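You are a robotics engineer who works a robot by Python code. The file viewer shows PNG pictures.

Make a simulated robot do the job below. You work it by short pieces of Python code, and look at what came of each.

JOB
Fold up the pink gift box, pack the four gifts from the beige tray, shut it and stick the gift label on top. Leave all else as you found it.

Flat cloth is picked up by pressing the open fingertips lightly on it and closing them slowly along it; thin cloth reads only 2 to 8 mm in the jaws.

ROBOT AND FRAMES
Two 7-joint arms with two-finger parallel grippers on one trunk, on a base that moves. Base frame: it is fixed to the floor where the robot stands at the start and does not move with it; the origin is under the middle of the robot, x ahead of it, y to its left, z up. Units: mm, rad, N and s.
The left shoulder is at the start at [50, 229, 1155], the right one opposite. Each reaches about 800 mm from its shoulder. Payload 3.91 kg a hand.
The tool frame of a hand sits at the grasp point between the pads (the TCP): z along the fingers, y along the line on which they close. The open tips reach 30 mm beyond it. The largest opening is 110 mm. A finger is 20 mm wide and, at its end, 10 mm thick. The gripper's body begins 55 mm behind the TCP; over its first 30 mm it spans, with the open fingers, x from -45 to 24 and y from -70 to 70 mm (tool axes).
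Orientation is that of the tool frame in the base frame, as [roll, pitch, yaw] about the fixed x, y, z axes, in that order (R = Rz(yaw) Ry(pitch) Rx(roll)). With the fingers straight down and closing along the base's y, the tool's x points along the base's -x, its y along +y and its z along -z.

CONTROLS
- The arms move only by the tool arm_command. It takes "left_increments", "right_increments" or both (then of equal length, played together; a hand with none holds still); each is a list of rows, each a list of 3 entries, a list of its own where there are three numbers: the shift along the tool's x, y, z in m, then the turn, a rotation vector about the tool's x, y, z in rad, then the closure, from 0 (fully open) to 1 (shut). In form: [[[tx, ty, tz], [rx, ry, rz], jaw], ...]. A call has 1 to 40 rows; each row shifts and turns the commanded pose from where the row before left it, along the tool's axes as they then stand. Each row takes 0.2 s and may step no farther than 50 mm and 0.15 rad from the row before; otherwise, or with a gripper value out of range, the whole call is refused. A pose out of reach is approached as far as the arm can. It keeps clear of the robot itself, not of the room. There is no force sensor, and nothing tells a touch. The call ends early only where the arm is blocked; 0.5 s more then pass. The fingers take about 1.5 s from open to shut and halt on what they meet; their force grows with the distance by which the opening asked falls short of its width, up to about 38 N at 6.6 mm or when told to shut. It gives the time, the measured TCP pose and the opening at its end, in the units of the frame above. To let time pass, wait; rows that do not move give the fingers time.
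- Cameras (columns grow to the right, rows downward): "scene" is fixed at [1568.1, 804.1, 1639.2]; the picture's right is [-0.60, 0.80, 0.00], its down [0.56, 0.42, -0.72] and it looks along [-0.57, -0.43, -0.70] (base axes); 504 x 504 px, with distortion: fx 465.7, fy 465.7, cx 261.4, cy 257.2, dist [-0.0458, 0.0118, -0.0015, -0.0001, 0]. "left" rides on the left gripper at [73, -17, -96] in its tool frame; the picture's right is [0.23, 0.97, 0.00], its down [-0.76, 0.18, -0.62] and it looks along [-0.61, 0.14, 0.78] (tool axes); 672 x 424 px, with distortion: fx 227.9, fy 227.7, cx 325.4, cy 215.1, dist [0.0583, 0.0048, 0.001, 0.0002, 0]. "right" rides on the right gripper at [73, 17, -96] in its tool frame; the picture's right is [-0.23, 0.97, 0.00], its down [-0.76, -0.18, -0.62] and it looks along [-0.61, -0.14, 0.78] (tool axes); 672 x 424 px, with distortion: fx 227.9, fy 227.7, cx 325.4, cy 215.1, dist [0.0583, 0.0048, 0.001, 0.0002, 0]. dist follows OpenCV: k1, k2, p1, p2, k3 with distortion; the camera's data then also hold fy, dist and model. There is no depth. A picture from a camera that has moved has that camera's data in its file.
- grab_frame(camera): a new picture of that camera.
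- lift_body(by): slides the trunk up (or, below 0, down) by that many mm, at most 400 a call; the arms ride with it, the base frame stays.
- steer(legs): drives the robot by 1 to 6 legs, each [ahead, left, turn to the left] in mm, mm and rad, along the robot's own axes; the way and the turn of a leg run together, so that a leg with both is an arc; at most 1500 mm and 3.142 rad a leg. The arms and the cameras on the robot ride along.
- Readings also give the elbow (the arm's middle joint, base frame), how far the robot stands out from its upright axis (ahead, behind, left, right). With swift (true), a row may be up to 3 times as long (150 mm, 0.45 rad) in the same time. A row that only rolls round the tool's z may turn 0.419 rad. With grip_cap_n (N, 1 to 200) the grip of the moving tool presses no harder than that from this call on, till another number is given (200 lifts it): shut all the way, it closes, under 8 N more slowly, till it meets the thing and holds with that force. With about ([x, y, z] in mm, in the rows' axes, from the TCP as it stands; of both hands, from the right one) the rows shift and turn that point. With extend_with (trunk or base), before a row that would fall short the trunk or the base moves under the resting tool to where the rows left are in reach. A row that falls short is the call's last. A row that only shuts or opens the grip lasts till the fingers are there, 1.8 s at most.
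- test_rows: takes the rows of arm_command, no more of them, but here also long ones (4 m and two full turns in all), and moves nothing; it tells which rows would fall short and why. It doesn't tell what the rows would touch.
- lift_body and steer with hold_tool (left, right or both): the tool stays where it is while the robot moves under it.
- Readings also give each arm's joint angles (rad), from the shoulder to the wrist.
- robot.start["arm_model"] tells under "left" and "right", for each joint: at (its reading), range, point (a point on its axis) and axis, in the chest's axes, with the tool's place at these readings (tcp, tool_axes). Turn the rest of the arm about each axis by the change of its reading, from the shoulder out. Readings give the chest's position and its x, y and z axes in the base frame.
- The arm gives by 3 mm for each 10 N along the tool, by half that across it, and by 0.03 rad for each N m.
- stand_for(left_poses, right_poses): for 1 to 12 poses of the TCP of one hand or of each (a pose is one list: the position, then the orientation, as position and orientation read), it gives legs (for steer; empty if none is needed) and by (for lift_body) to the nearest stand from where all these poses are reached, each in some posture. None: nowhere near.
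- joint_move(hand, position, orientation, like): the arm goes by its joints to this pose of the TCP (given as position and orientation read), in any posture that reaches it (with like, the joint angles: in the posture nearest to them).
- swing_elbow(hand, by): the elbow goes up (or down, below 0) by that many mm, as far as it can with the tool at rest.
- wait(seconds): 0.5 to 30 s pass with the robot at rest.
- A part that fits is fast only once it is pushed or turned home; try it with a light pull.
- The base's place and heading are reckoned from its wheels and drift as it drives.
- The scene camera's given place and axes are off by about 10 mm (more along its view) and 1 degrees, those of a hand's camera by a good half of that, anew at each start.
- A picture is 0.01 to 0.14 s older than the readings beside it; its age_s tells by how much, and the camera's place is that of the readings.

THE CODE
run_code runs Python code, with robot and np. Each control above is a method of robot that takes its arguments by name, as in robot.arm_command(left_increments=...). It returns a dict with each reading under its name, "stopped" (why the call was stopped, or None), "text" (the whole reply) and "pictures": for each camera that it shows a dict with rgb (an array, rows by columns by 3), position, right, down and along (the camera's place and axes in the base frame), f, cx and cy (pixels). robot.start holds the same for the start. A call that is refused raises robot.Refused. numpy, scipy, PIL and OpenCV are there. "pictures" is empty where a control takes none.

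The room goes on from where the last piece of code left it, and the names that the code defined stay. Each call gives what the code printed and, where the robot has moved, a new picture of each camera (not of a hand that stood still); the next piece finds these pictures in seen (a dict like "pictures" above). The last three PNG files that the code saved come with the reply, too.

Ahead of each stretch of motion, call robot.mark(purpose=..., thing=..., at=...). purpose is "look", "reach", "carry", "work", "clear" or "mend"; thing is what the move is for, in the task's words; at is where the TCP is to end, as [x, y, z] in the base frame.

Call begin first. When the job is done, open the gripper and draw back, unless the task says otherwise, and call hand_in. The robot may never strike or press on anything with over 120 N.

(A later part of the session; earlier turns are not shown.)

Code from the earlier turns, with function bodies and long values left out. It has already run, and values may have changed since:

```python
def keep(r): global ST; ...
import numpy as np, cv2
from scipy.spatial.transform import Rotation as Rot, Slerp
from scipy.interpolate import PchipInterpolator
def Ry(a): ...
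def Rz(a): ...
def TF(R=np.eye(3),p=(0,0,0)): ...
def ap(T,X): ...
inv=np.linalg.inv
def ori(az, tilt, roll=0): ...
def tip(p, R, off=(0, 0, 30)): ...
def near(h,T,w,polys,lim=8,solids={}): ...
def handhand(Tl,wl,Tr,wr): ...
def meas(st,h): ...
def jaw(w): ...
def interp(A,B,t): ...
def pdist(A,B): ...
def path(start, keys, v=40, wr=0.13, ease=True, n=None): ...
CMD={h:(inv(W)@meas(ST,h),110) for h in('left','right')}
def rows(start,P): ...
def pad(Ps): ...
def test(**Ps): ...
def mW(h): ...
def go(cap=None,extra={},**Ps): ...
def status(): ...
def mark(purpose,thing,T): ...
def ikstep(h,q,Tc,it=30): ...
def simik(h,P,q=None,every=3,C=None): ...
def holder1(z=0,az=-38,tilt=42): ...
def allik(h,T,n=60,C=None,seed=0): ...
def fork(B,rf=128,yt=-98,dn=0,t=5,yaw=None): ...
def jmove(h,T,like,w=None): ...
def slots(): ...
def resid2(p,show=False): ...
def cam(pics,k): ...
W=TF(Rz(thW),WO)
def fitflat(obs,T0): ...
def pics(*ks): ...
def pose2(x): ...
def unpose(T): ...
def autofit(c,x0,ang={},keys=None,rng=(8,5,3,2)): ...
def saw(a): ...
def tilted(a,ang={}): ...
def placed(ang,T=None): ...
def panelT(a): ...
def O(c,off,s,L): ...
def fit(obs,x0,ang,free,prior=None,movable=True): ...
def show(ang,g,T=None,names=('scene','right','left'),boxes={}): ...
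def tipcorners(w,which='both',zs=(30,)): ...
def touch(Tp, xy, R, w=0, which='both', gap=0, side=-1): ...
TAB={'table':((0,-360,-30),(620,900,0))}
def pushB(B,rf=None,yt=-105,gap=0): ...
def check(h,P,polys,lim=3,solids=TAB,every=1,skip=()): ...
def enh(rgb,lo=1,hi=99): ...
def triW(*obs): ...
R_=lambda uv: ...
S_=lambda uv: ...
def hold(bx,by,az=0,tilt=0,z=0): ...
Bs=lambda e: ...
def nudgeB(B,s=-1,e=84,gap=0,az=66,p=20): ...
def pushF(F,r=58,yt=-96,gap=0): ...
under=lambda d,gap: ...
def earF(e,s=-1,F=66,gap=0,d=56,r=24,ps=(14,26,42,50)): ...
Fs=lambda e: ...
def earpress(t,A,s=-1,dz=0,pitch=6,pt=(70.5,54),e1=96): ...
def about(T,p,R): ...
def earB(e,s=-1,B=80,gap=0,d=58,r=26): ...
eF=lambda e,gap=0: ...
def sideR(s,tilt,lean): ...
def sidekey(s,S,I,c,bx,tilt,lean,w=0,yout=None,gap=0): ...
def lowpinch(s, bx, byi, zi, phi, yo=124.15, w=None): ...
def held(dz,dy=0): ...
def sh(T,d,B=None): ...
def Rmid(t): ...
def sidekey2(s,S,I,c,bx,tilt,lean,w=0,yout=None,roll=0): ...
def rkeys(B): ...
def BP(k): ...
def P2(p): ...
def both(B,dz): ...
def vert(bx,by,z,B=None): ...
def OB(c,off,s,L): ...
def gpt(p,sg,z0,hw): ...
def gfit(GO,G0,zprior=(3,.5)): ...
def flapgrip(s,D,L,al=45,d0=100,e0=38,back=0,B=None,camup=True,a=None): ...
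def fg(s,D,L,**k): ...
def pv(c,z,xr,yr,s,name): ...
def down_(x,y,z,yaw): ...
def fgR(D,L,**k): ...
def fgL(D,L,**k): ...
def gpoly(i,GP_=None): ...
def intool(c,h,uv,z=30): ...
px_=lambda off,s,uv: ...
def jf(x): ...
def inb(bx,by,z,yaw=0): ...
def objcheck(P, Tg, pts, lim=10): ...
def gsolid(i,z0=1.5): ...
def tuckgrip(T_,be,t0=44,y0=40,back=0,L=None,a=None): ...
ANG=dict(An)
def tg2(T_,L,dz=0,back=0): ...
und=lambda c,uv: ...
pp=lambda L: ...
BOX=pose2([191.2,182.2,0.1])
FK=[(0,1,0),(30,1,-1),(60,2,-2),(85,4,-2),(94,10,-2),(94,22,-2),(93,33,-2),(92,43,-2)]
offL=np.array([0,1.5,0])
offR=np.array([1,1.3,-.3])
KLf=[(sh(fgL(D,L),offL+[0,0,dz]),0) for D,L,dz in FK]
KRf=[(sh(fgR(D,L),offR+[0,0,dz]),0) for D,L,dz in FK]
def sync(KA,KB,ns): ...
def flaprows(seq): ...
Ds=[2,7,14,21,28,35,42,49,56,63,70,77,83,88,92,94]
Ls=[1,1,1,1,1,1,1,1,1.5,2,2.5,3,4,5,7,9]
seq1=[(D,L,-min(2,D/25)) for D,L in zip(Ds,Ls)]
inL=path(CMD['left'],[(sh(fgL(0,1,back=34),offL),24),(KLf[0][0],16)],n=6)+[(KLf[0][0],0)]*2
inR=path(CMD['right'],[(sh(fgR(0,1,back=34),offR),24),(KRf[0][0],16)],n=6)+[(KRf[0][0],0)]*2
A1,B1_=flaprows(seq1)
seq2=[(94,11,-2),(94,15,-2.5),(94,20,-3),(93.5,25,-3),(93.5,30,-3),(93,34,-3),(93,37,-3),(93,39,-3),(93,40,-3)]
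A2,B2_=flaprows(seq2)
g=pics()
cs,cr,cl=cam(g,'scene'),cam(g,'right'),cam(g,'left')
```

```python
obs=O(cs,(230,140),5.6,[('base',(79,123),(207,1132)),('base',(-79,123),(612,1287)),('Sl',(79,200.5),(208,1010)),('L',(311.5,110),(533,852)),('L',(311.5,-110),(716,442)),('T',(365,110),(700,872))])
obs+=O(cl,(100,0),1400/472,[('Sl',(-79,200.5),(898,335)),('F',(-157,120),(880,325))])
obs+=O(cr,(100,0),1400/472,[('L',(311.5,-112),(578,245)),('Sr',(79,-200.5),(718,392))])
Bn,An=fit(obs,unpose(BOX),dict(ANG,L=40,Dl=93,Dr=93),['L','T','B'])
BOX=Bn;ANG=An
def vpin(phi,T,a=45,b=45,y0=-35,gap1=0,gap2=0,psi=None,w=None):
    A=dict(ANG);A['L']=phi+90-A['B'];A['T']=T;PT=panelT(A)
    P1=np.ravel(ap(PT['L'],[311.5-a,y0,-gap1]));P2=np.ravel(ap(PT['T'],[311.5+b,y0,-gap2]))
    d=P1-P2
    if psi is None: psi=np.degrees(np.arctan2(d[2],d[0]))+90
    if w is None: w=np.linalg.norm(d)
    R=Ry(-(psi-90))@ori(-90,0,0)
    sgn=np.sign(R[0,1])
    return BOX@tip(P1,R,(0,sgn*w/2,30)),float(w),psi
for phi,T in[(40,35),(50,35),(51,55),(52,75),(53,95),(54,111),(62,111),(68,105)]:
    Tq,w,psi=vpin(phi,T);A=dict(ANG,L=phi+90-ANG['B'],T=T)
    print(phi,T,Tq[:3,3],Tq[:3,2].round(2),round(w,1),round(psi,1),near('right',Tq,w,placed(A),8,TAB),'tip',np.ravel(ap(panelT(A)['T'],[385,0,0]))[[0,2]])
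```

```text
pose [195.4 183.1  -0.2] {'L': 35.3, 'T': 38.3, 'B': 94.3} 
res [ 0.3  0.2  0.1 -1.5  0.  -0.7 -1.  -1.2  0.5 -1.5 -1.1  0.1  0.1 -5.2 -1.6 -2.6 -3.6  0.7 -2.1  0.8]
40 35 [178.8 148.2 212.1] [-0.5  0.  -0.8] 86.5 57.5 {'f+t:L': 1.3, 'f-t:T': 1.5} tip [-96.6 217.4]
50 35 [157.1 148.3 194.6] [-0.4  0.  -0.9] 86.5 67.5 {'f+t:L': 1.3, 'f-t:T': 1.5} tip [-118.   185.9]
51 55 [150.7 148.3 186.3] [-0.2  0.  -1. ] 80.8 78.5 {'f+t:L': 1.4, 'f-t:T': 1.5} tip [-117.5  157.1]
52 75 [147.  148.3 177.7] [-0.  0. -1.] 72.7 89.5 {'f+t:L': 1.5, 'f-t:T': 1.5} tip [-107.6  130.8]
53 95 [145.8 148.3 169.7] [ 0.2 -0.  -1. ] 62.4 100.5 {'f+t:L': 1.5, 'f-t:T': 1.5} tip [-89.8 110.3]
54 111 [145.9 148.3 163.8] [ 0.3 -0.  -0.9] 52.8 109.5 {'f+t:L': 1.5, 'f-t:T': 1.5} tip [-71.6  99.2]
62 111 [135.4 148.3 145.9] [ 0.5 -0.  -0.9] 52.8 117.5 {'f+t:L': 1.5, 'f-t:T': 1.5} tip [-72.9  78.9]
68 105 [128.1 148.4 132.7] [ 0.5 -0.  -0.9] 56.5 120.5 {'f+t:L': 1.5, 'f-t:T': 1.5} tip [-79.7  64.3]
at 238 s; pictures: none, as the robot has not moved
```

```python
def polys(phi,T): return placed(dict(ANG,L=phi+90-ANG['B'],T=T))
R0=CMD['right'][0]
def backoff(T,d): T=T.copy();T[:3,3]-=T[:3,2]*d;return T
V0=vpin(39.6,38,gap1=1.5,psi=69,w=86)[:2];V0h=(backoff(V0[0],32),86)
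r1=sh(backoff(R0,4),(0,-2,0));r2=sh(backoff(R0,48),(0,-6,0))
r3=TF(interp(r2,V0[0],.22)[:3,:3],(BOX@[-138,-118,215,1])[:3]);r4=TF(interp(r2,V0[0],.62)[:3,:3],(BOX@[-92,-75,288,1])[:3])
PRv=[(r1,12),(r1,14)]+path((r1,14),[(r2,18),(r3,40),(r4,72),V0h,(V0[0],86,10)],v=26,wr=0.14)
print(len(PRv));check('right',PRv[5:],polys(39.6,38),14,TAB);print([round(handhand(*CMD['left'],T,w)) for T,w in PRv]);q=simik('right',PRv,every=3)
VK=[vpin(45,38,psi=69,w=86)[:2],vpin(49,40)[:2]]+[vpin(p,T)[:2] for p,T in[(50,55),(51,75),(52,95),(53,114)]]
PV=path(V0,VK,v=10,wr=0.085);print(len(PV));simik('right',PV,q=q,every=4);test(right=PRv+PV[::2])
```

```text
23
3 [ 68.2  76.1 232.9] {'f+t:T': 14.0}
4 [ 75.9  83.2 245. ] {'f+t:T': 13.7}
14 [180.4 148.2 231.7] {'f-t:T': 11.8}
15 [176.8 148.2 222.4] {'f-t:T': 2.3}
16 [173.3 148.2 213.1] {'f+t:L': 7.0, 'f-t:T': -4.1}
17 [171.5 148.2 208.4] {'f+t:L': 2.8, 'f-t:T': -4.1, 'f-r:T': 11.9}
[76, 76, 77, 80, 87, 98, 113, 117, 109, 103, 100, 99, 101, 101, 96, 92, 90, 88, 88, 83, 78, 73, 71]
0 [1.88, 0.33, -2.41, 2.35, -2.86, 1.61, 2.44] 0.0 0.0 el [ 338. -317.   76.]
3 [1.93, 0.28, -2.41, 2.48, -2.8, 1.71, 2.52] 0.0 0.0 el [ 337. -302.   93.]
4 [2.02, 0.35, -2.39, 2.51, -2.77, 1.61, 2.42] 18.8 0.05 el [ 322. -324.  116.]
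5 [2.13, 0.5, -2.34, 2.51, -2.7, 1.45, 2.23] 49.1 0.13 el [ 295. -365.  135.]
6 [2.23, 0.66, -2.29, 2.51, -2.56, 1.28, 1.99] 71.6 0.18 el [ 259. -406.  147.]
7 [2.33, 0.74, -2.25, 2.51, -2.35, 1.1, 1.75] 63.8 0.16 el [ 231. -428.  156.]
8 [2.4, 0.75, -2.23, 2.51, -2.13, 0.94, 1.5] 27.3 0.06 el [ 218. -430.  167.]
9 [2.46, 0.74, -2.23, 2.48, -1.86, 0.82, 1.2] 0.0 0.0 el [ 209. -427.  178.]
12 [2.42, 0.66, -2.11, 2.12, -1.11, 0.92, 0.3] 0.0 0.0 el [ 226. -406.  184.]
15 [2.18, 0.47, -2.01, 1.7, -0.86, 1.24, -0.23] 0.0 0.0 el [ 288. -352.  157.]
18 [1.98, 0.17, -1.99, 1.18, -0.79, 1.63, -0.66] 0.0 0.0 el [ 337. -264.  114.]
21 [1.93, 0.16, -2.01, 1.2, -0.81, 1.6, -0.68] 0.0 0.0 el [ 342. -260.  102.]
22 [1.93, 0.16, -2.01, 1.22, -0.81, 1.59, -0.67] 0.0 0.0 el [ 342. -261.  100.]
16
0 [1.93, 0.17, -2.01, 1.24, -0.81, 1.58, -0.66] 0.0 0.0 el [ 342. -264.  100.]
4 [1.98, 0.23, -2.04, 1.45, -0.91, 1.39, -0.55] 0.0 0.0 el [ 334. -281.  114.]
8 [2.06, 0.25, -2.09, 1.66, -1.08, 1.19, -0.39] 0.0 0.0 el [ 323. -290.  135.]
12 [2.15, 0.24, -2.17, 1.84, -1.31, 1.01, -0.16] 0.0 0.0 el [ 312. -287.  157.]
15 [2.19, 0.21, -2.22, 1.93, -1.5, 0.93, 0.03] 0.0 0.0 el [ 306. -278.  169.]
right hand would fall short: row 5, 6, 7, 8, 9, 10, 11, 12, 13 (row 5: joint 4 at its end (1 is at the shoulder); short by 16.0 mm and 0.07 rad; another posture of the arm reaches the last pose; with extend_with the robot looks for a place from which the rows are in reach)
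at 238 s; pictures: scene
```

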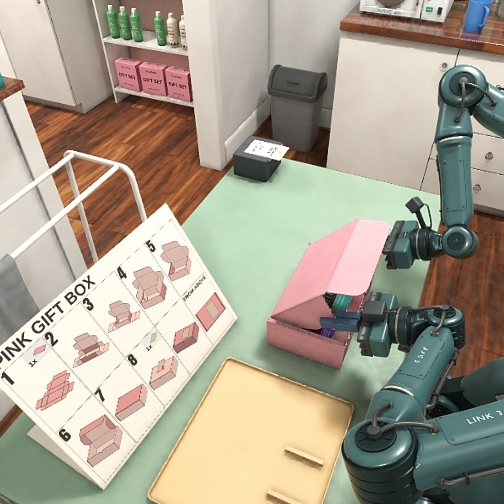

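```python
vp=lambda p,T,**k:vpin(p,T,a=41,b=47,**k)[:2]
V0=vp(39.6,38,gap1=1.5,gap2=4);V0h=(backoff(V0[0],30),V0[1])
r2=sh(backoff(R0,42),(0,-8,0))
def at_(t,p): return TF(interp(r2,V0[0],t)[:3,:3],(BOX@np.r_[p,1])[:3])
r3=at_(.16,(-88,-170,178));r4=at_(.5,(-50,-175,255));r5=at_(.85,(-12,-90,272))
PRv=[(r1,12),(r1,14)]+path((r1,14),[(r2,18),(r3,30),(r4,56),(r5,80),V0h,(V0[0],V0[1],10)],v=28,wr=0.14)
print(len(PRv));check('right',PRv[2:],{k:v for k,v in polys(39.6,38).items()},14,TAB);print([round(handhand(*CMD['left'],T,w)) for T,w in PRv]);q=simik('right',PRv,every=3)
VK=[vp(44,38,gap2=1),vp(48,42)]+[vp(p,T) for p,T in[(50,56),(51,75),(52,95),(53,114)]]
PV=path(V0,VK,v=10,wr=0.085);print(len(PV));simik('right',PV,q=q,every=4);test(right=PRv+PV[::2])
```

```text
24
0 [125.7  71.  140.1] {'f+t:Dr': 11.6, 'f+r:Dr': 13.7, 'f-t:Dr': 3.6, 'f-r:Dr': 8.0}
1 [103.2  66.1 150.9] {'f-t:Dr': 7.0}
20 [180.1 148.2 220.2] {'f+t:L': 7.3, 'f-t:T': 9.7}
21 [177.6 148.2 216.1] {'f+t:L': 2.8, 'f-t:T': 5.2}
[76, 76, 78, 84, 112, 138, 156, 165, 176, 178, 180, 184, 175, 164, 156, 149, 144, 139, 122, 106, 96, 89, 83, 80]
0 [1.88, 0.33, -2.41, 2.35, -2.86, 1.61, 2.44] 0.0 0.0 el [ 338. -317.   76.]
3 [1.94, 0.31, -2.42, 2.48, -2.81, 1.7, 2.5] 0.0 0.0 el [ 335. -310.   93.]
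4 [2.03, 0.52, -2.45, 2.51, -2.86, 1.48, 2.3] 13.1 0.04 el [ 304. -372.  108.]
5 [2.06, 0.82, -2.39, 2.51, -2.85, 1.24, 1.96] 26.3 0.06 el [ 252. -447.   90.]
6 [2.09, 1.02, -2.3, 2.51, -2.65, 1.05, 1.61] 17.6 0.04 el [ 209. -485.   75.]
9 [2.29, 1.06, -2.23, 2.31, -1.75, 0.81, 0.7] 0.0 0.0 el [ 182. -492.  100.]
12 [2.27, 0.89, -2.13, 1.96, -1.09, 1.02, -0.0] 0.0 0.0 el [ 216. -460.  126.]
15 [2.12, 0.59, -2.02, 1.58, -0.82, 1.35, -0.36] 0.0 0.0 el [ 282. -387.  132.]
18 [1.97, 0.23, -2.0, 1.11, -0.69, 1.71, -0.67] 0.0 0.0 el [ 335. -282.  111.]
21 [1.93, 0.02, -2.16, 0.9, -0.56, 1.8, -0.85] 0.0 0.0 el [ 345. -218.   97.]
23 [1.95, 0.02, -2.22, 0.97, -0.52, 1.74, -0.86] 0.0 0.0 el [ 343. -220.  103.]
19
0 [1.97, 0.04, -2.22, 1.03, -0.53, 1.69, -0.84] 0.0 0.0 el [ 341. -225.  109.]
4 [2.08, 0.13, -2.22, 1.38, -0.67, 1.37, -0.7] 0.0 0.0 el [ 326. -255.  140.]
8 [2.16, 0.18, -2.23, 1.61, -0.86, 1.14, -0.53] 0.0 0.0 el [ 313. -269.  161.]
12 [2.22, 0.19, -2.24, 1.8, -1.13, 0.96, -0.28] 0.0 0.0 el [ 303. -273.  175.]
16 [2.24, 0.19, -2.25, 1.96, -1.5, 0.89, 0.07] 0.0 0.0 el [ 300. -272.  180.]
18 [2.22, 0.19, -2.24, 2.01, -1.66, 0.92, 0.21] 0.0 0.0 el [ 302. -272.  176.]
right hand would fall short: row 5, 6, 7, 8, 9, 10, 11, 12 (row 5: joint 4, 5 at its end (1 is at the shoulder); short by 17.0 mm and 0.087 rad; another posture of the arm reaches the last pose; with extend_with the robot looks for a place from which the rows are in reach)
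at 238 s; pictures: scene
```

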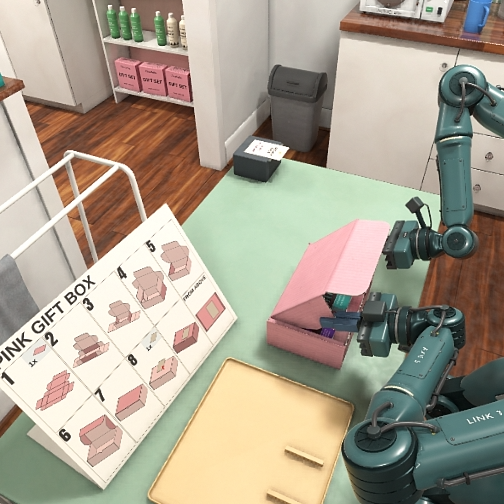

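```python
r2=sh(backoff(R0,38),(0,-5,0));wp=np.ravel(ap(r2,[0,0,-190]))
r2b=sh(about(r2,wp,Rz(-13)@Ry(4)),(4,-4,14))
def at2(t,p): return TF(interp(r2b,V0[0],t)[:3,:3],(BOX@np.r_[p,1])[:3])
r3=at2(.22,(-48,-182,182));r4=at2(.52,(-28,-172,258));r5=at2(.85,(-8,-90,270))
PRv=[(r1,12),(r1,13)]+path((r1,13),[(r2,14),(r2b,16),(r3,28),(r4,54),(r5,80),V0h,(V0[0],V0[1],10)],v=28,wr=0.14)
print(len(PRv));check('right',PRv[2:],{k:v for k,v in polys(39.6,38).items()},14,TAB);print([round(handhand(*CMD['left'],T,w)) for T,w in PRv]);q=simik('right',PRv,every=3)
test(right=PRv+PV[::2])
```

```text
26
0 [125.2  71.9 140.3] {'f+t:Dr': 9.8, 'f+r:Dr': 12.5, 'f-t:Dr': 3.5, 'f-r:Dr': 8.4}
1 [105.7  64.1 148.8] {'f-t:Dr': 3.5}
4 [119.2  17.5 163.6] {'body:T': 5.3}
5 [131.7  10.1 172. ] {'body:T': 6.4}
22 [180.2 148.2 220.3] {'f+t:L': 7.4, 'f-t:T': 9.9}
23 [177.6 148.2 216.1] {'f+t:L': 2.8, 'f-t:T': 5.2}
[76, 76, 77, 83, 96, 111, 128, 145, 160, 169, 178, 189, 190, 189, 180, 168, 158, 149, 143, 137, 121, 106, 96, 89, 83, 80]
0 [1.88, 0.33, -2.41, 2.35, -2.86, 1.61, 2.44] 0.0 0.0 el [ 338. -317.   76.]
3 [1.93, 0.3, -2.4, 2.46, -2.77, 1.71, 2.52] 0.0 0.0 el [ 337. -307.   91.]
6 [2.02, 0.63, -2.33, 2.49, -2.65, 1.47, 2.18] 0.0 0.0 el [ 290. -400.   99.]
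9 [2.16, 0.94, -2.24, 2.35, -2.22, 0.98, 1.37] 0.0 0.0 el [ 219. -470.   99.]
12 [2.29, 0.91, -2.19, 2.1, -1.46, 0.92, 0.51] 0.0 0.0 el [ 209. -465.  125.]
15 [2.19, 0.74, -2.06, 1.77, -1.01, 1.17, -0.05] 0.0 0.0 el [ 252. -425.  133.]
18 [2.05, 0.47, -1.97, 1.39, -0.8, 1.5, -0.41] 0.0 0.0 el [ 306. -352.  125.]
21 [1.91, 0.09, -2.02, 0.92, -0.67, 1.83, -0.77] 0.0 0.0 el [ 345. -238.   96.]
24 [1.93, 0.03, -2.18, 0.95, -0.56, 1.76, -0.85] 0.0 0.0 el [ 345. -222.   98.]
25 [1.94, 0.03, -2.2, 0.97, -0.53, 1.74, -0.85] 0.0 0.0 el [ 344. -222.  101.]
every row is in reach
at 238 s; pictures: scene
```

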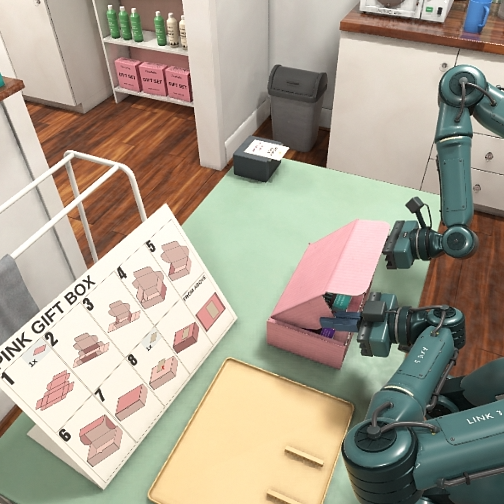

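```python
r2=sh(backoff(R0,41),(0,-4,0));wp=np.ravel(ap(r2,[0,0,-190]))
r2b=sh(about(r2,wp,Rz(-14)@Ry(4)),(2,-12,8))
r3=at2(.22,(-50,-205,172));r4=at2(.52,(-30,-182,256));r5=at2(.85,(-8,-92,270))
PRv=[(r1,12),(r1,13)]+path((r1,13),[(r2,14),(r2b,16),(r3,28),(r4,54),(r5,80),V0h,(V0[0],V0[1],10)],v=30,wr=0.14)
print(len(PRv));check('right',PRv[2:],polys(39.6,38),12,TAB);test(right=PRv)
```

```text
26
0 [124.2  72.3 140.7] {'f+t:Dr': 9.4, 'f-t:Dr': 3.9, 'f-r:Dr': 9.6}
1 [102.6  64.  149.2] {'f-t:Dr': 6.4}
22 [180.2 148.2 220.4] {'f+t:L': 7.5, 'f-t:T': 9.9}
23 [177.6 148.2 216.1] {'f+t:L': 2.8, 'f-t:T': 5.2}
right hand would fall short: row 7, 8, 9, 10, 11, 12, 13, 14 (row 7: joint 4 at its end (1 is at the shoulder); short by 19.0 mm and 0.14 rad; another posture of the arm reaches the last pose; with extend_with the robot looks for a place from which the rows are in reach)
at 238 s; pictures: scene
```

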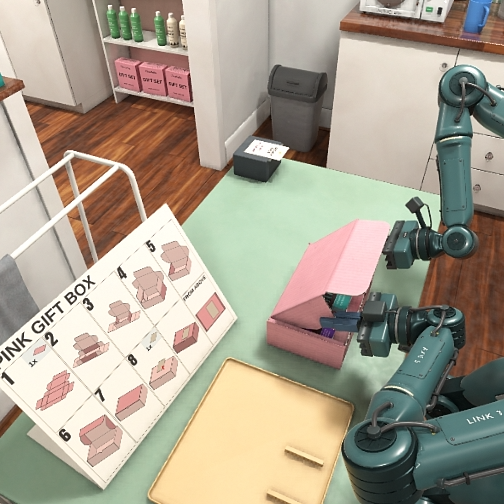

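```python
import inspect
np.set_printoptions(precision=2,suppress=True,linewidth=160)
g=pics()
print(status())
print(ANG); print(BOX)
for n in ['R0','r1','r2','r2b','r3','r4','r5','V0h','V0']:
    v=globals()[n]
    if isinstance(v,tuple): print(n,v[0][:3,3],v[0][:3,:3].T.ravel(),v[1:])
    else: print(n,v[:3,3],v[:3,:3].T.ravel())
```

```text
left W [139.95 292.8  131.1 ] err [ 0.65  0.59 -0.28] rot [ 0.06 -0.83 -0.13] w 2.1 q [1.29, 0.61, -1.9, 2.32, -0.13, -1.74, 1.87]
right W [141.25  75.2  134.1 ] err [-0.22  0.49  1.08] rot [ 0.09 -0.99 -0.3 ] w 2.2 q [1.85, 0.34, -2.39, 2.33, -2.88, 1.63, 2.42]
t 237.8 chest [-294.78  186.54  338.1 ]
None
<lambda> (p, T, **k)
<lambda> (off, s, uv)
{'B': 94.3, 'L': 35.3, 'eBl': 90, 'eBr': 90, 'Dr': 93, 'F': 89.9, 'eFr': 90, 'eFl': 90, 'Sl': 90, 'Il': 180, 'Sr': 90, 'Ir': 180, 'Dl': 93, 'T': 38.3}
[[  1.     0.     0.   195.35]
 [ -0.     1.    -0.   183.13]
 [ -0.     0.     1.     0.  ]
 [  0.     0.     0.     1.  ]]
R0 [141.47  74.72 133.02] [ 0.41 -0.05  0.91 -0.04 -1.   -0.03  0.91 -0.02 -0.41]
r1 [137.82  72.8  134.65] [ 0.41 -0.05  0.91 -0.04 -1.   -0.03  0.91 -0.02 -0.41]
r2 [104.03  71.59 149.71] [ 0.41 -0.05  0.91 -0.04 -1.   -0.03  0.91 -0.02 -0.41]
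r2b [ 94.25  19.15 145.8 ] [ 0.44 -0.16  0.88 -0.28 -0.96 -0.03  0.85 -0.23 -0.47]
r3 [144.61 -21.69 172.  ] [ 0.69  0.14  0.71  0.14 -0.99  0.06  0.71  0.06 -0.7 ]
r4 [164.69   1.23 256.  ] [ 0.7   0.61  0.38  0.67 -0.74 -0.03  0.26  0.28 -0.92]
r5 [187.02  91.15 270.  ] [ 0.28  0.96  0.07  0.91 -0.24 -0.35 -0.32  0.17 -0.93]
V0h [193.35 148.13 241.67] [ 0.    1.    0.    0.85 -0.   -0.53 -0.53  0.   -0.85] (85.7134918945987,)
V0 [177.59 148.19 216.14] [ 0.    1.    0.    0.85 -0.   -0.53 -0.53  0.   -0.85] (85.7134918945987,)
at 238 s; pictures: none, as the robot has not moved
```

```python
from PIL import Image
for k in ['scene','left','right']:
    im=Image.fromarray(g[k]['rgb'].astype(np.uint8))
    im=im.resize((im.width*2,im.height*2),Image.BICUBIC); im.save(f'/tmp/{k}.png')
print(list(g.keys()))
import dis
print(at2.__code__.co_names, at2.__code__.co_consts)
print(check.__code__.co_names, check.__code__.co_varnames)
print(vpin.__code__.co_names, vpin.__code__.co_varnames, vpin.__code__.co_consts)
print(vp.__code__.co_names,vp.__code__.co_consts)
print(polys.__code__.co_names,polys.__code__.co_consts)
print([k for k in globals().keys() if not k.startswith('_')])
```

```text
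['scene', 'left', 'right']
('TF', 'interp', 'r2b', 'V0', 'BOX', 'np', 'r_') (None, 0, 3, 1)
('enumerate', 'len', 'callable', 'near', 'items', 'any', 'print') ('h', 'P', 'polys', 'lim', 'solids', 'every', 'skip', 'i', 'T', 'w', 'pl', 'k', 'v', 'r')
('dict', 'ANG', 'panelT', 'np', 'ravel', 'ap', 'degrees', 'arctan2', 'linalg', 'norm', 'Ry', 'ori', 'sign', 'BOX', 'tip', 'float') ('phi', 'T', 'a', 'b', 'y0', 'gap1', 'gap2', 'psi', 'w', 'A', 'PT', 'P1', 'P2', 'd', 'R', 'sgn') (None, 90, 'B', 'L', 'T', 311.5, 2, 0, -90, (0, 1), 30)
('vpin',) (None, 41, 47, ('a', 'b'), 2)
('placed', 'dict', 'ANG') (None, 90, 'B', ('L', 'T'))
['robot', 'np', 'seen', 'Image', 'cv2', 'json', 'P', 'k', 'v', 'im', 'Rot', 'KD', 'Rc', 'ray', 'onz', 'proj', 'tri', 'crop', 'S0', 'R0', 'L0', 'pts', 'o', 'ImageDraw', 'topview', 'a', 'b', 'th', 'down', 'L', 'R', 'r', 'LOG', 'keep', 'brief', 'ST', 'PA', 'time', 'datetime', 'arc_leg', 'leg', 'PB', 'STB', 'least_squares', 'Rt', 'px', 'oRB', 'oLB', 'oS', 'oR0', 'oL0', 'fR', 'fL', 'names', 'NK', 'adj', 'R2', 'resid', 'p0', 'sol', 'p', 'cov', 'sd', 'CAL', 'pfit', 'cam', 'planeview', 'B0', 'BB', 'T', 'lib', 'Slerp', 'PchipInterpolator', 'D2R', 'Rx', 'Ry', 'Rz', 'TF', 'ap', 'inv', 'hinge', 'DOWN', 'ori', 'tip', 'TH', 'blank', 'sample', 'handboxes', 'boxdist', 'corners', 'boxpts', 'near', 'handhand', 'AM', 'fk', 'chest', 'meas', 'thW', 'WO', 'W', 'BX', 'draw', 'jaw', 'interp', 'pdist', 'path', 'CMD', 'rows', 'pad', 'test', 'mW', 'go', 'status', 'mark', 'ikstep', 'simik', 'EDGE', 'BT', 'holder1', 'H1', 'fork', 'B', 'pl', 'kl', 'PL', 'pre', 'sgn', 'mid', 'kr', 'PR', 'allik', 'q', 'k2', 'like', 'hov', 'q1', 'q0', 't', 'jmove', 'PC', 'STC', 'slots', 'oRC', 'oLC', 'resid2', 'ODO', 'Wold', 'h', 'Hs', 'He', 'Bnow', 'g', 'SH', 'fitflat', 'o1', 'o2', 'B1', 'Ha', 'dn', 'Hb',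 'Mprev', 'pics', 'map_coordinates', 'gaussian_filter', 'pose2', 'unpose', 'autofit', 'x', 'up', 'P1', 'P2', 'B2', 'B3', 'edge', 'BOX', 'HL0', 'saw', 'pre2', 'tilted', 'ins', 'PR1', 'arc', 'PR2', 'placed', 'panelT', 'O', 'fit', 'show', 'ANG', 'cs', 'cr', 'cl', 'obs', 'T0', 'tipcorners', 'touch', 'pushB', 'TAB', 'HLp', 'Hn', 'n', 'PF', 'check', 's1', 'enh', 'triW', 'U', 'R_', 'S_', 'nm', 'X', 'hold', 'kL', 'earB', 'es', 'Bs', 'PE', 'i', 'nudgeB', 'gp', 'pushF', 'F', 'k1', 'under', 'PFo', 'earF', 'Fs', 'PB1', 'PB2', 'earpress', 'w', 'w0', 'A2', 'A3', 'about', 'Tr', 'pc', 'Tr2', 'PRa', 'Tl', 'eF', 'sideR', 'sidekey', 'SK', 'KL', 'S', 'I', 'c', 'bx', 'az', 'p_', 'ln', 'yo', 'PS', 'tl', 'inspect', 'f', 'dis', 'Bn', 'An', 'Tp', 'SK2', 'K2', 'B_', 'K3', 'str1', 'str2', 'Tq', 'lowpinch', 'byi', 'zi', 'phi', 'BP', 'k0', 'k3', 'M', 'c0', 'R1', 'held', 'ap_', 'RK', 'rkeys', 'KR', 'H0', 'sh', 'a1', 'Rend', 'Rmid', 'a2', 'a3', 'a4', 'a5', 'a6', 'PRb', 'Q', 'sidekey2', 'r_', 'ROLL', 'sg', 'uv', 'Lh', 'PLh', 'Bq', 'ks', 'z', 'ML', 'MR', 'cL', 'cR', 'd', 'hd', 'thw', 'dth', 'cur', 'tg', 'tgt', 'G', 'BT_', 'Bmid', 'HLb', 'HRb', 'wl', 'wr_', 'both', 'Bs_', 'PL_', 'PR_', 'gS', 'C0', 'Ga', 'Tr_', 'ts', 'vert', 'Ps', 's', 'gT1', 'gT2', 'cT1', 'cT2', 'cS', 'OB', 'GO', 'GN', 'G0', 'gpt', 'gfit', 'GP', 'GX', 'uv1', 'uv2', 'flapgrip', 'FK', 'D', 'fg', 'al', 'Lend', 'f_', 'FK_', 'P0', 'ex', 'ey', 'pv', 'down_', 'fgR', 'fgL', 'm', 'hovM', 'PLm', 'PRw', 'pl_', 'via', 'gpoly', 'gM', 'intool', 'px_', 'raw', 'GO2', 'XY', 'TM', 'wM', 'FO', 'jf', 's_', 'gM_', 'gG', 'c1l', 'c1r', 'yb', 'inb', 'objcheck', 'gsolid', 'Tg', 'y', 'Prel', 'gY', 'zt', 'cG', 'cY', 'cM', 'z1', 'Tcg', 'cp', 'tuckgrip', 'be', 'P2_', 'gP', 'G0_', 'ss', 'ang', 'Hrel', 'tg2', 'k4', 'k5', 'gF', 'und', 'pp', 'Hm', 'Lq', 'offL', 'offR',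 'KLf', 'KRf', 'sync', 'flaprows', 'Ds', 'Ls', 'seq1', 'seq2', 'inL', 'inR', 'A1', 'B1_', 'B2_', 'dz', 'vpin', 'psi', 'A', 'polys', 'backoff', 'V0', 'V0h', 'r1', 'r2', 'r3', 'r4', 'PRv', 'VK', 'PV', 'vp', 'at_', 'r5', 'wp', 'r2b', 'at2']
at 238 s; pictures: scene.png, left.png, right.png
```

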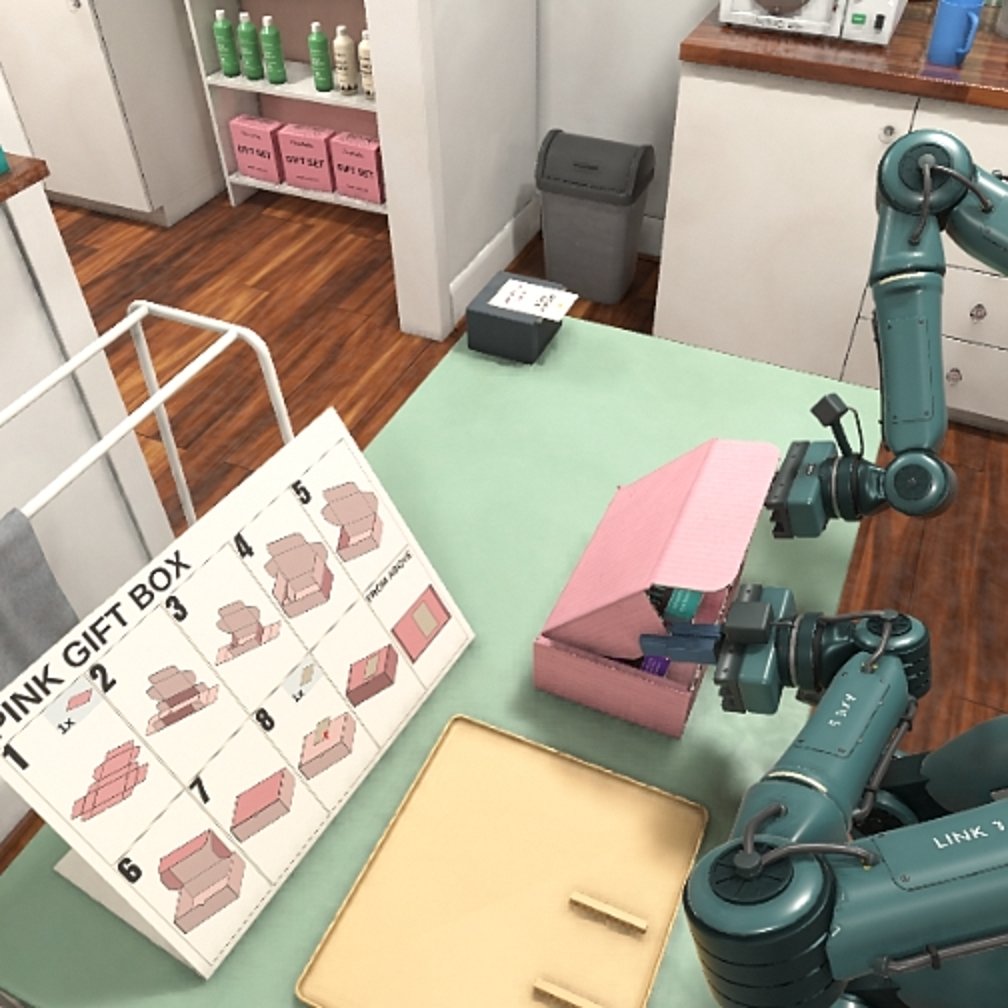

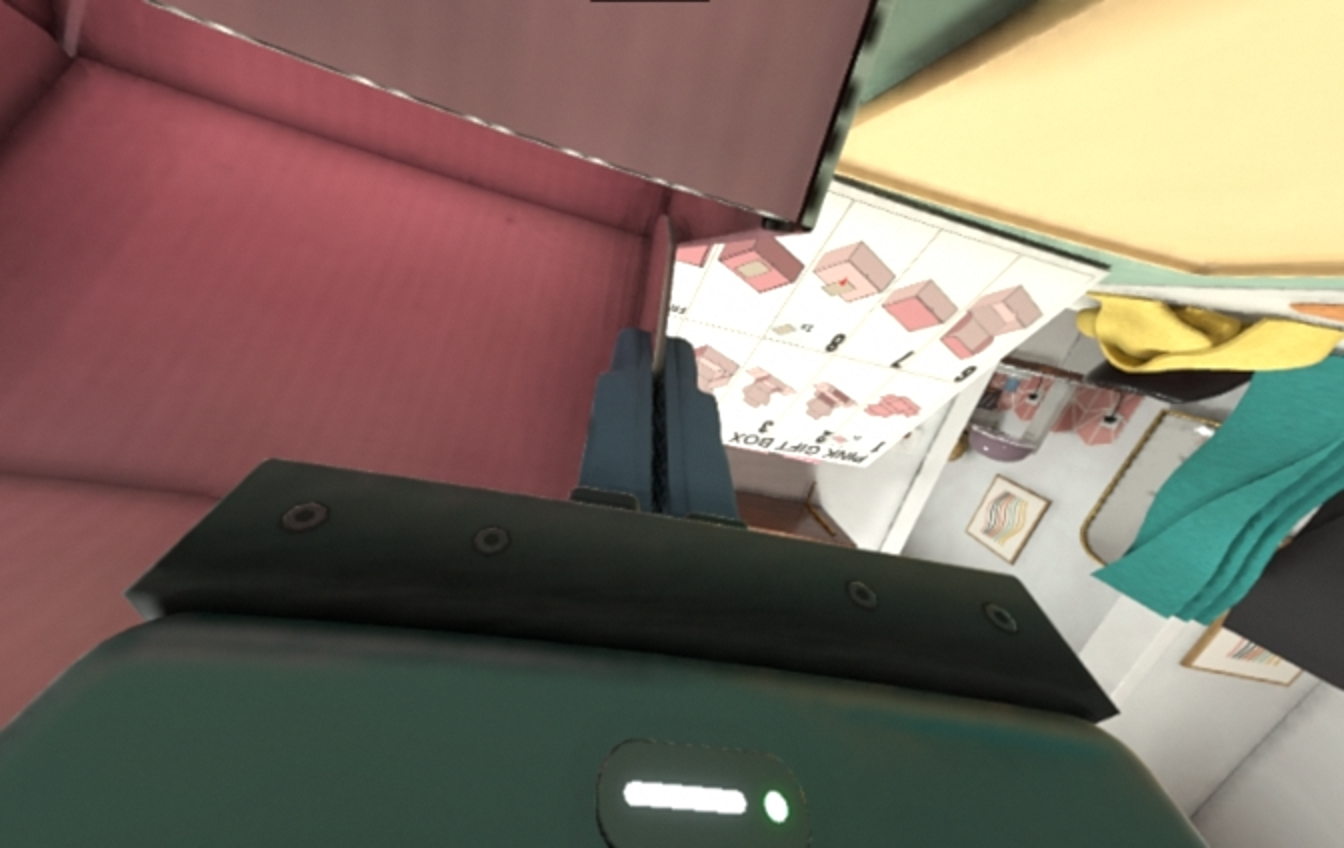

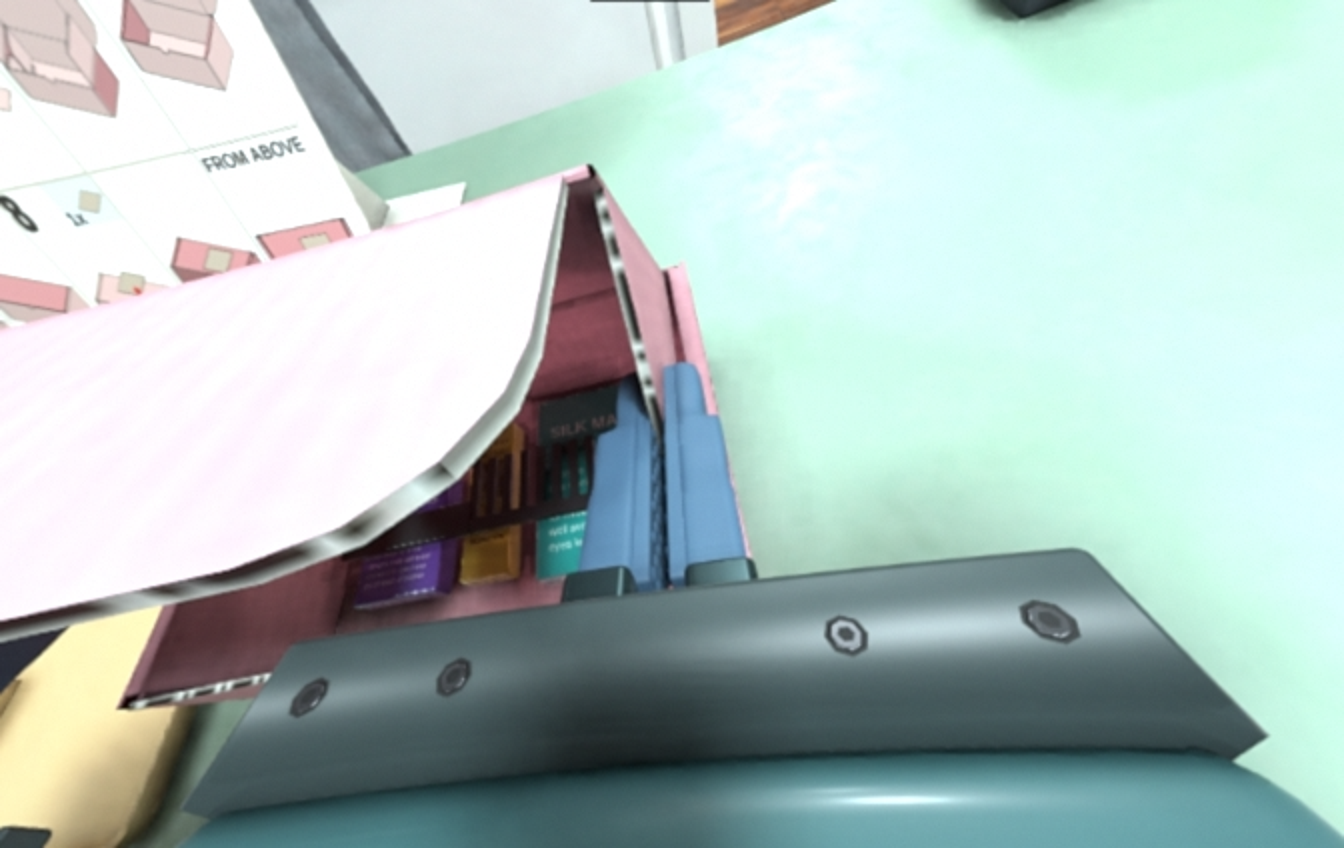

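```python
PLY=polys(39.6,38.3)
def mk(back=38,s2=(0,-5,0),rot=(-13,4),s2b=(4,-4,14),p3=(-48,-182,182),p4=(-28,-172,258),p5=(-8,-90,270)):
    global r2,r2b,r3,r4,r5
    r2=sh(backoff(R0,back),s2); wp=ap(r2,[0,0,-190])
    r2b=sh(about(r2,wp,Rz(rot[0])@Ry(rot[1])),s2b)
    r3=at2(.22,p3); r4=at2(.52,p4); r5=at2(.85,p5)
    return [(r1,12),(r1,13)]+path((r1,13),[(r2,14),(r2b,16),(r3,28),(r4,54),(r5,80),V0h,(V0[0],V0[1],10)],v=28,wr=0.14)
def clr(P,h='right',PLY=PLY,lim=14):
    out=[]
    for i,(T,w) in enumerate(P):
        r=near(h,T,w,PLY,lim=lim)
        out.append(r)
        print(i,T[:3,3].round(0),round(w),r)
PRv=mk()
print(len(PRv))
clr(PRv)
print(test(right=PRv[:40]))
```

```text
26
0 [138.  73. 135.] 12 {'f+t:Dr': 7.8, 'f+r:Dr': 7.9, 'f-t:Dr': 4.1, 'f-r:Dr': 4.0}
1 [138.  73. 135.] 13 {'f+t:Dr': 8.3, 'f+r:Dr': 8.4, 'f-t:Dr': 4.6, 'f-r:Dr': 4.5}
2 [125.  72. 140.] 13 {'f+t:Dr': 9.8, 'f+r:Dr': 12.5, 'f-t:Dr': 3.5, 'f-r:Dr': 8.4}
3 [106.  64. 149.] 14 {'f-t:Dr': 3.5}
4 [102.  40. 150.] 15 {}
5 [107.  25. 155.] 18 {}
6 [119.  17. 164.] 21 {'body:T': 5.3}
7 [132.  10. 172.] 24 {'body:T': 6.6}
8 [144.   3. 180.] 27 {}
9 [150.   3. 194.] 32 {}
10 [154.   5. 209.] 37 {}
11 [158.   7. 224.] 42 {}
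12 [162.   9. 239.] 47 {}
13 [166.  11. 254.] 52 {}
14 [169.  22. 260.] 57 {}
15 [173.  36. 262.] 62 {}
16 [177.  51. 264.] 67 {}
17 [180.  65. 266.] 71 {}
18 [184.  80. 268.] 76 {}
19 [187.  95. 269.] 80 {}
20 [190. 117. 258.] 82 {}
21 [192. 138. 247.] 85 {}
22 [191. 148. 237.] 86 {}
23 [185. 148. 229.] 86 {}
24 [180. 148. 220.] 86 {'f+t:L': 7.4, 'f-t:T': 10.1}
25 [178. 148. 216.] 86 {'f+t:L': 2.8, 'f-t:T': 5.4}
every row is in reach
None
at 238 s; pictures: scene
```

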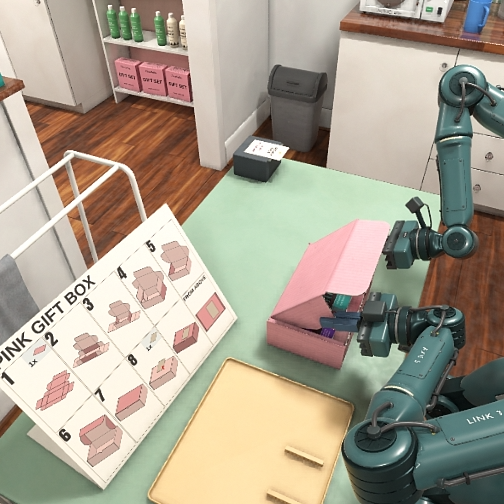

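```python
def minclr(P,a,b,h='right'):
    m=99
    for (T,w) in P[a:b]:
        r=near(h,T,w,PLY,lim=30)
        for k,v in r.items():
            if k.endswith(':T') or k.endswith(':L'): m=min(m,v)
    return m
import io,contextlib
for kw in [dict(p3=(-40,-195,178),p4=(-24,-182,256)),dict(p3=(-34,-200,178),p4=(-24,-182,256),s2b=(6,-8,12)),dict(p3=(-44,-192,180),p4=(-26,-180,256),s2b=(5,-7,13))]:
    P=mk(**kw)
    print(kw,len(P),minclr(P,3,20))
    test(right=P[:40])
```

```text
{'p3': (-40, -195, 178), 'p4': (-24, -182, 256)} 26 3.7
every row is in reach
{'p3': (-34, -200, 178), 'p4': (-24, -182, 256), 's2b': (6, -8, 12)} 26 2.1
every row is in reach
{'p3': (-44, -192, 180), 'p4': (-26, -180, 256), 's2b': (5, -7, 13)} 26 4.9
every row is in reach
at 238 s; pictures: scene
```

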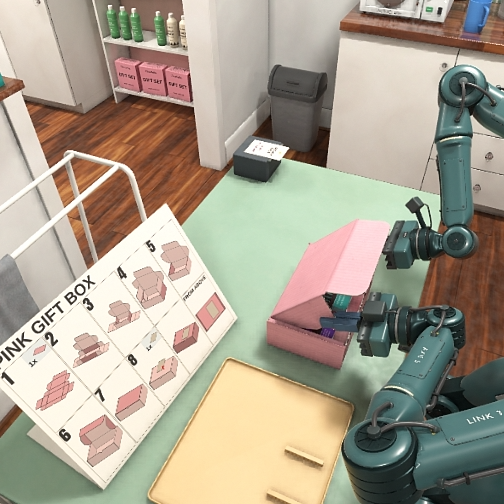

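```python
SHR=np.array([-245,-43,336.])
def mk2(pc,p3,p4=(-24,-184,250),p5=(-8,-90,270),s2b=(4,-4,12),tc=.06,t3=.27):
    global r2,r2b,r3,r4,r5,r2c
    r2=sh(backoff(R0,38),(0,-5,0)); wp=ap(r2,[0,0,-190])
    r2b=sh(about(r2,wp,Rz(-13)@Ry(4)),s2b)
    r2c=at2(tc,pc); r3=at2(t3,p3); r4=at2(.55,p4); r5=at2(.85,p5)
    return [(r1,12),(r1,13)]+path((r1,13),[(r2,14),(r2b,16),(r2c,20),(r3,32),(r4,56),(r5,80),V0h,(V0[0],V0[1],10)],v=30,wr=0.14)
for kw in [dict(pc=(-68,-196,152),p3=(-40,-208,186)),dict(pc=(-62,-200,150),p3=(-34,-210,186))]:
    P=mk2(**kw)
    print(kw,len(P),minclr(P,3,20),[round(np.linalg.norm(ap(T,[0,0,-190])-SHR)) for T,w in P])
    test(right=P[:40])
clr(P,lim=20)
```

```text
{'pc': (-68, -196, 152), 'p3': (-40, -208, 186)} 27 17.0 [271, 271, 258, 239, 237, 233, 234, 237, 246, 261, 280, 299, 321, 346, 371, 397, 421, 445, 471, 496, 520, 542, 565, 571, 566, 560, 558]
every row is in reach
{'pc': (-62, -200, 150), 'p3': (-34, -210, 186)} 27 16.8 [271, 271, 258, 239, 236, 235, 238, 242, 250, 264, 283, 301, 322, 345, 369, 394, 419, 443, 469, 494, 519, 541, 565, 572, 566, 560, 558]
every row is in reach
0 [138.  73. 135.] 12 {'cam:T': 16.0, 'f+t:Dr': 7.8, 'f+r:Dr': 7.9, 'f-t:Dr': 4.1, 'f-r:Dr': 4.0}
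1 [138.  73. 135.] 13 {'cam:T': 16.0, 'f+t:Dr': 8.3, 'f+r:Dr': 8.4, 'f-t:Dr': 4.6, 'f-r:Dr': 4.5}
2 [124.  72. 141.] 13 {'f+t:Dr': 9.9, 'f+r:Dr': 13.1, 'f-t:Dr': 3.5, 'f-r:Dr': 9.1}
3 [105.  62. 149.] 14 {'f-t:Dr': 3.4}
4 [101.  38. 149.] 16 {}
5 [110.  14. 149.] 17 {'body:T': 16.8}
6 [127.  -9. 150.] 19 {'body:T': 17.5}
7 [138. -19. 157.] 22 {}
8 [146. -21. 167.] 26 {}
9 [154. -24. 177.] 29 {}
10 [161. -26. 187.] 32 {}
11 [163. -21. 201.] 37 {}
12 [165. -15. 214.] 42 {}
13 [167. -10. 227.] 47 {}
14 [169.  -5. 240.] 52 {}
15 [172.   4. 251.] 57 {}
16 [175.  23. 255.] 62 {}
17 [178.  41. 259.] 67 {}
18 [181.  59. 263.] 71 {}
19 [184.  77. 267.] 76 {}
20 [187.  96. 268.] 80 {}
21 [190. 118. 257.] 83 {}
22 [192. 139. 246.] 85 {}
23 [190. 148. 237.] 86 {}
24 [185. 148. 229.] 86 {'f+t:L': 16.6, 'f-t:T': 19.3}
25 [180. 148. 220.] 86 {'f+t:L': 7.4, 'f-t:T': 10.0}
26 [178. 148. 216.] 86 {'f+t:L': 2.8, 'f-t:T': 5.4}
at 238 s; pictures: scene
```

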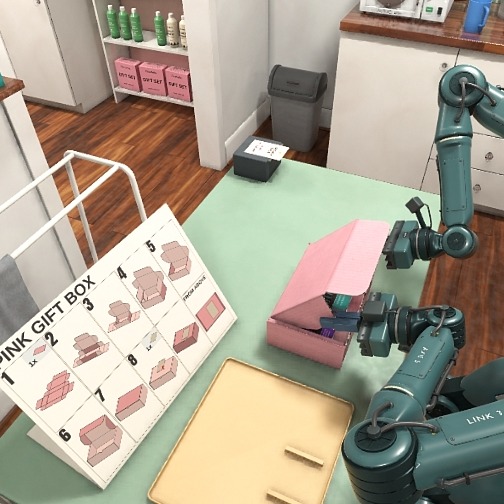

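```python
r2=sh(backoff(R0,40),(0,-3,-1)); wp=ap(r2,[0,0,-190])
r2b=sh(about(r2,wp,Rz(-13)@Ry(3)),(5,-6,9))
r2c=at2(.06,(-62,-200,150)); r3=at2(.27,(-34,-210,186)); r4=at2(.55,(-24,-184,250)); r5=at2(.85,(-8,-90,270))
PRv=[(r1,12),(r1,13)]+path((r1,13),[(r2,14),(r2b,16),(r2c,20),(r3,32),(r4,56),(r5,80),V0h,(V0[0],V0[1],10)],v=30,wr=0.14)
clr(PRv[:9],lim=20)
print([round(np.linalg.norm(ap(T,[0,0,-190])-SHR)) for T,w in PRv])
test(right=PRv)
print([handhand(CMD['left'][0],2,T,w) for T,w in PRv[-8:]])
print(CMD['right'][0][:3,3],CMD['right'][1],CMD['left'][0][:3,3],CMD['left'][1])
simik('right',PRv)
```

```text
0 [138.  73. 135.] 12 {'cam:T': 16.0, 'f+t:Dr': 7.8, 'f+r:Dr': 7.9, 'f-t:Dr': 4.1, 'f-r:Dr': 4.0}
1 [138.  73. 135.] 13 {'cam:T': 16.0, 'f+t:Dr': 8.3, 'f+r:Dr': 8.4, 'f-t:Dr': 4.6, 'f-r:Dr': 4.5}
2 [124.  73. 140.] 13 {'f+t:Dr': 9.0, 'f+r:Dr': 12.5, 'f-t:Dr': 4.3, 'f-r:Dr': 9.6}
3 [104.  65. 148.] 14 {'f+t:Dr': 19.4, 'f-t:Dr': 4.6}
4 [101.  39. 148.] 16 {}
5 [111.  14. 149.] 17 {'body:T': 17.7}
6 [128. -10. 150.] 19 {'body:T': 18.2}
7 [138. -19. 157.] 22 {}
8 [146. -21. 167.] 26 {}
[271, 271, 258, 239, 237, 235, 238, 241, 249, 263, 282, 299, 320, 343, 368, 393, 417, 442, 468, 493, 518, 541, 564, 572, 566, 560, 558]
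every row is in reach
[144.5, 136.7, 120.9, 106.2, 95.9, 89.0, 82.7, 79.8]
[141.47  74.72 133.02] 0 [139.31 292.21 131.38] 0
0 [1.88, 0.33, -2.41, 2.35, -2.86, 1.61, 2.44] 0.0 0.0 el [ 338. -317.   76.]
3 [1.93, 0.29, -2.4, 2.46, -2.77, 1.72, 2.53] 0.0 0.0 el [ 338. -303.   91.]
6 [1.97, 0.67, -2.42, 2.47, -2.79, 1.52, 2.26] 0.0 0.0 el [ 288. -410.   84.]
9 [2.06, 1.03, -2.24, 2.38, -2.45, 1.04, 1.48] 0.0 0.0 el [ 208. -487.   71.]
12 [2.23, 1.01, -2.22, 2.17, -1.71, 0.88, 0.68] 0.0 0.0 el [ 197. -483.  100.]
15 [2.22, 0.86, -2.1, 1.88, -1.13, 1.09, 0.04] 0.0 0.0 el [ 227. -454.  121.]
18 [2.09, 0.58, -1.99, 1.53, -0.86, 1.39, -0.32] 0.0 0.0 el [ 288. -383.  126.]
21 [1.95, 0.23, -1.97, 1.1, -0.73, 1.72, -0.64] 0.0 0.0 el [ 337. -282.  107.]
24 [1.92, 0.02, -2.14, 0.9, -0.58, 1.81, -0.84] 0.0 0.0 el [ 346. -220.   95.]
26 [1.94, 0.03, -2.2, 0.97, -0.53, 1.74, -0.85] 0.0 0.0 el [ 344. -222.  101.]
at 238 s; pictures: scene
```

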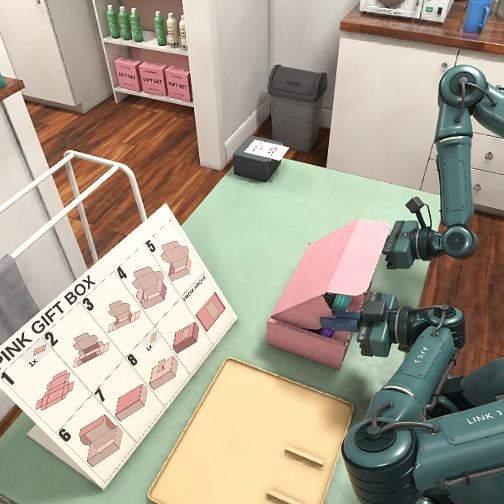

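```python
PRv=[(r1,12),(r1,13)]+path((r1,13),[(r2,14),(r2b,16),(r2c,20),(r3,32),(r4,56),(r5,80),V0h],v=30,wr=0.14)
clr(PRv[:9],lim=12)
mark('reach','lid and tuck of the gift box',V0h[0])
go(right=PRv)
status()
g=pics()
show(ANG,g)
```

```text
0 [138.  73. 135.] 12 {'f+t:Dr': 7.8, 'f+r:Dr': 7.9, 'f-t:Dr': 4.1, 'f-r:Dr': 4.0}
1 [138.  73. 135.] 13 {'f+t:Dr': 8.3, 'f+r:Dr': 8.4, 'f-t:Dr': 4.6, 'f-r:Dr': 4.5}
2 [124.  73. 140.] 13 {'f+t:Dr': 9.0, 'f-t:Dr': 4.3, 'f-r:Dr': 9.5}
3 [104.  65. 148.] 14 {'f-t:Dr': 4.6}
4 [102.  39. 148.] 16 {}
5 [110.  15. 149.] 17 {}
6 [127.  -9. 150.] 19 {}
7 [138. -19. 157.] 22 {}
8 [146. -21. 167.] 26 {}
left W [139.85 292.83 131.4 ] err [0.55 0.62 0.02] rot [ 0.28 -0.63 -0.17] w 2.1 q [1.29, 0.61, -1.9, 2.32, -0.12, -1.74, 1.86]
right W [191.56 145.59 243.1 ] err [-1.79 -2.54  1.43] rot [ 0.17 -0.24 -0.31] w 85.5 q [1.83, 0.06, -1.9, 0.85, -0.78, 1.92, -0.77]
t 243.7 chest [-295.2   187.78  336.8 ]
left W [139.85 292.83 131.4 ] err [0.55 0.62 0.02] rot [ 0.28 -0.63 -0.17] w 2.1 q [1.29, 0.61, -1.9, 2.32, -0.12, -1.74, 1.86]
right W [191.56 145.59 243.1 ] err [-1.79 -2.54  1.43] rot [ 0.17 -0.24 -0.31] w 85.5 q [1.83, 0.06, -1.9, 0.85, -0.78, 1.92, -0.77]
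t 243.7 chest [-295.2   187.78  336.8 ]
at 244 s; pictures: scene, right, a.png, b.png, c.png
```

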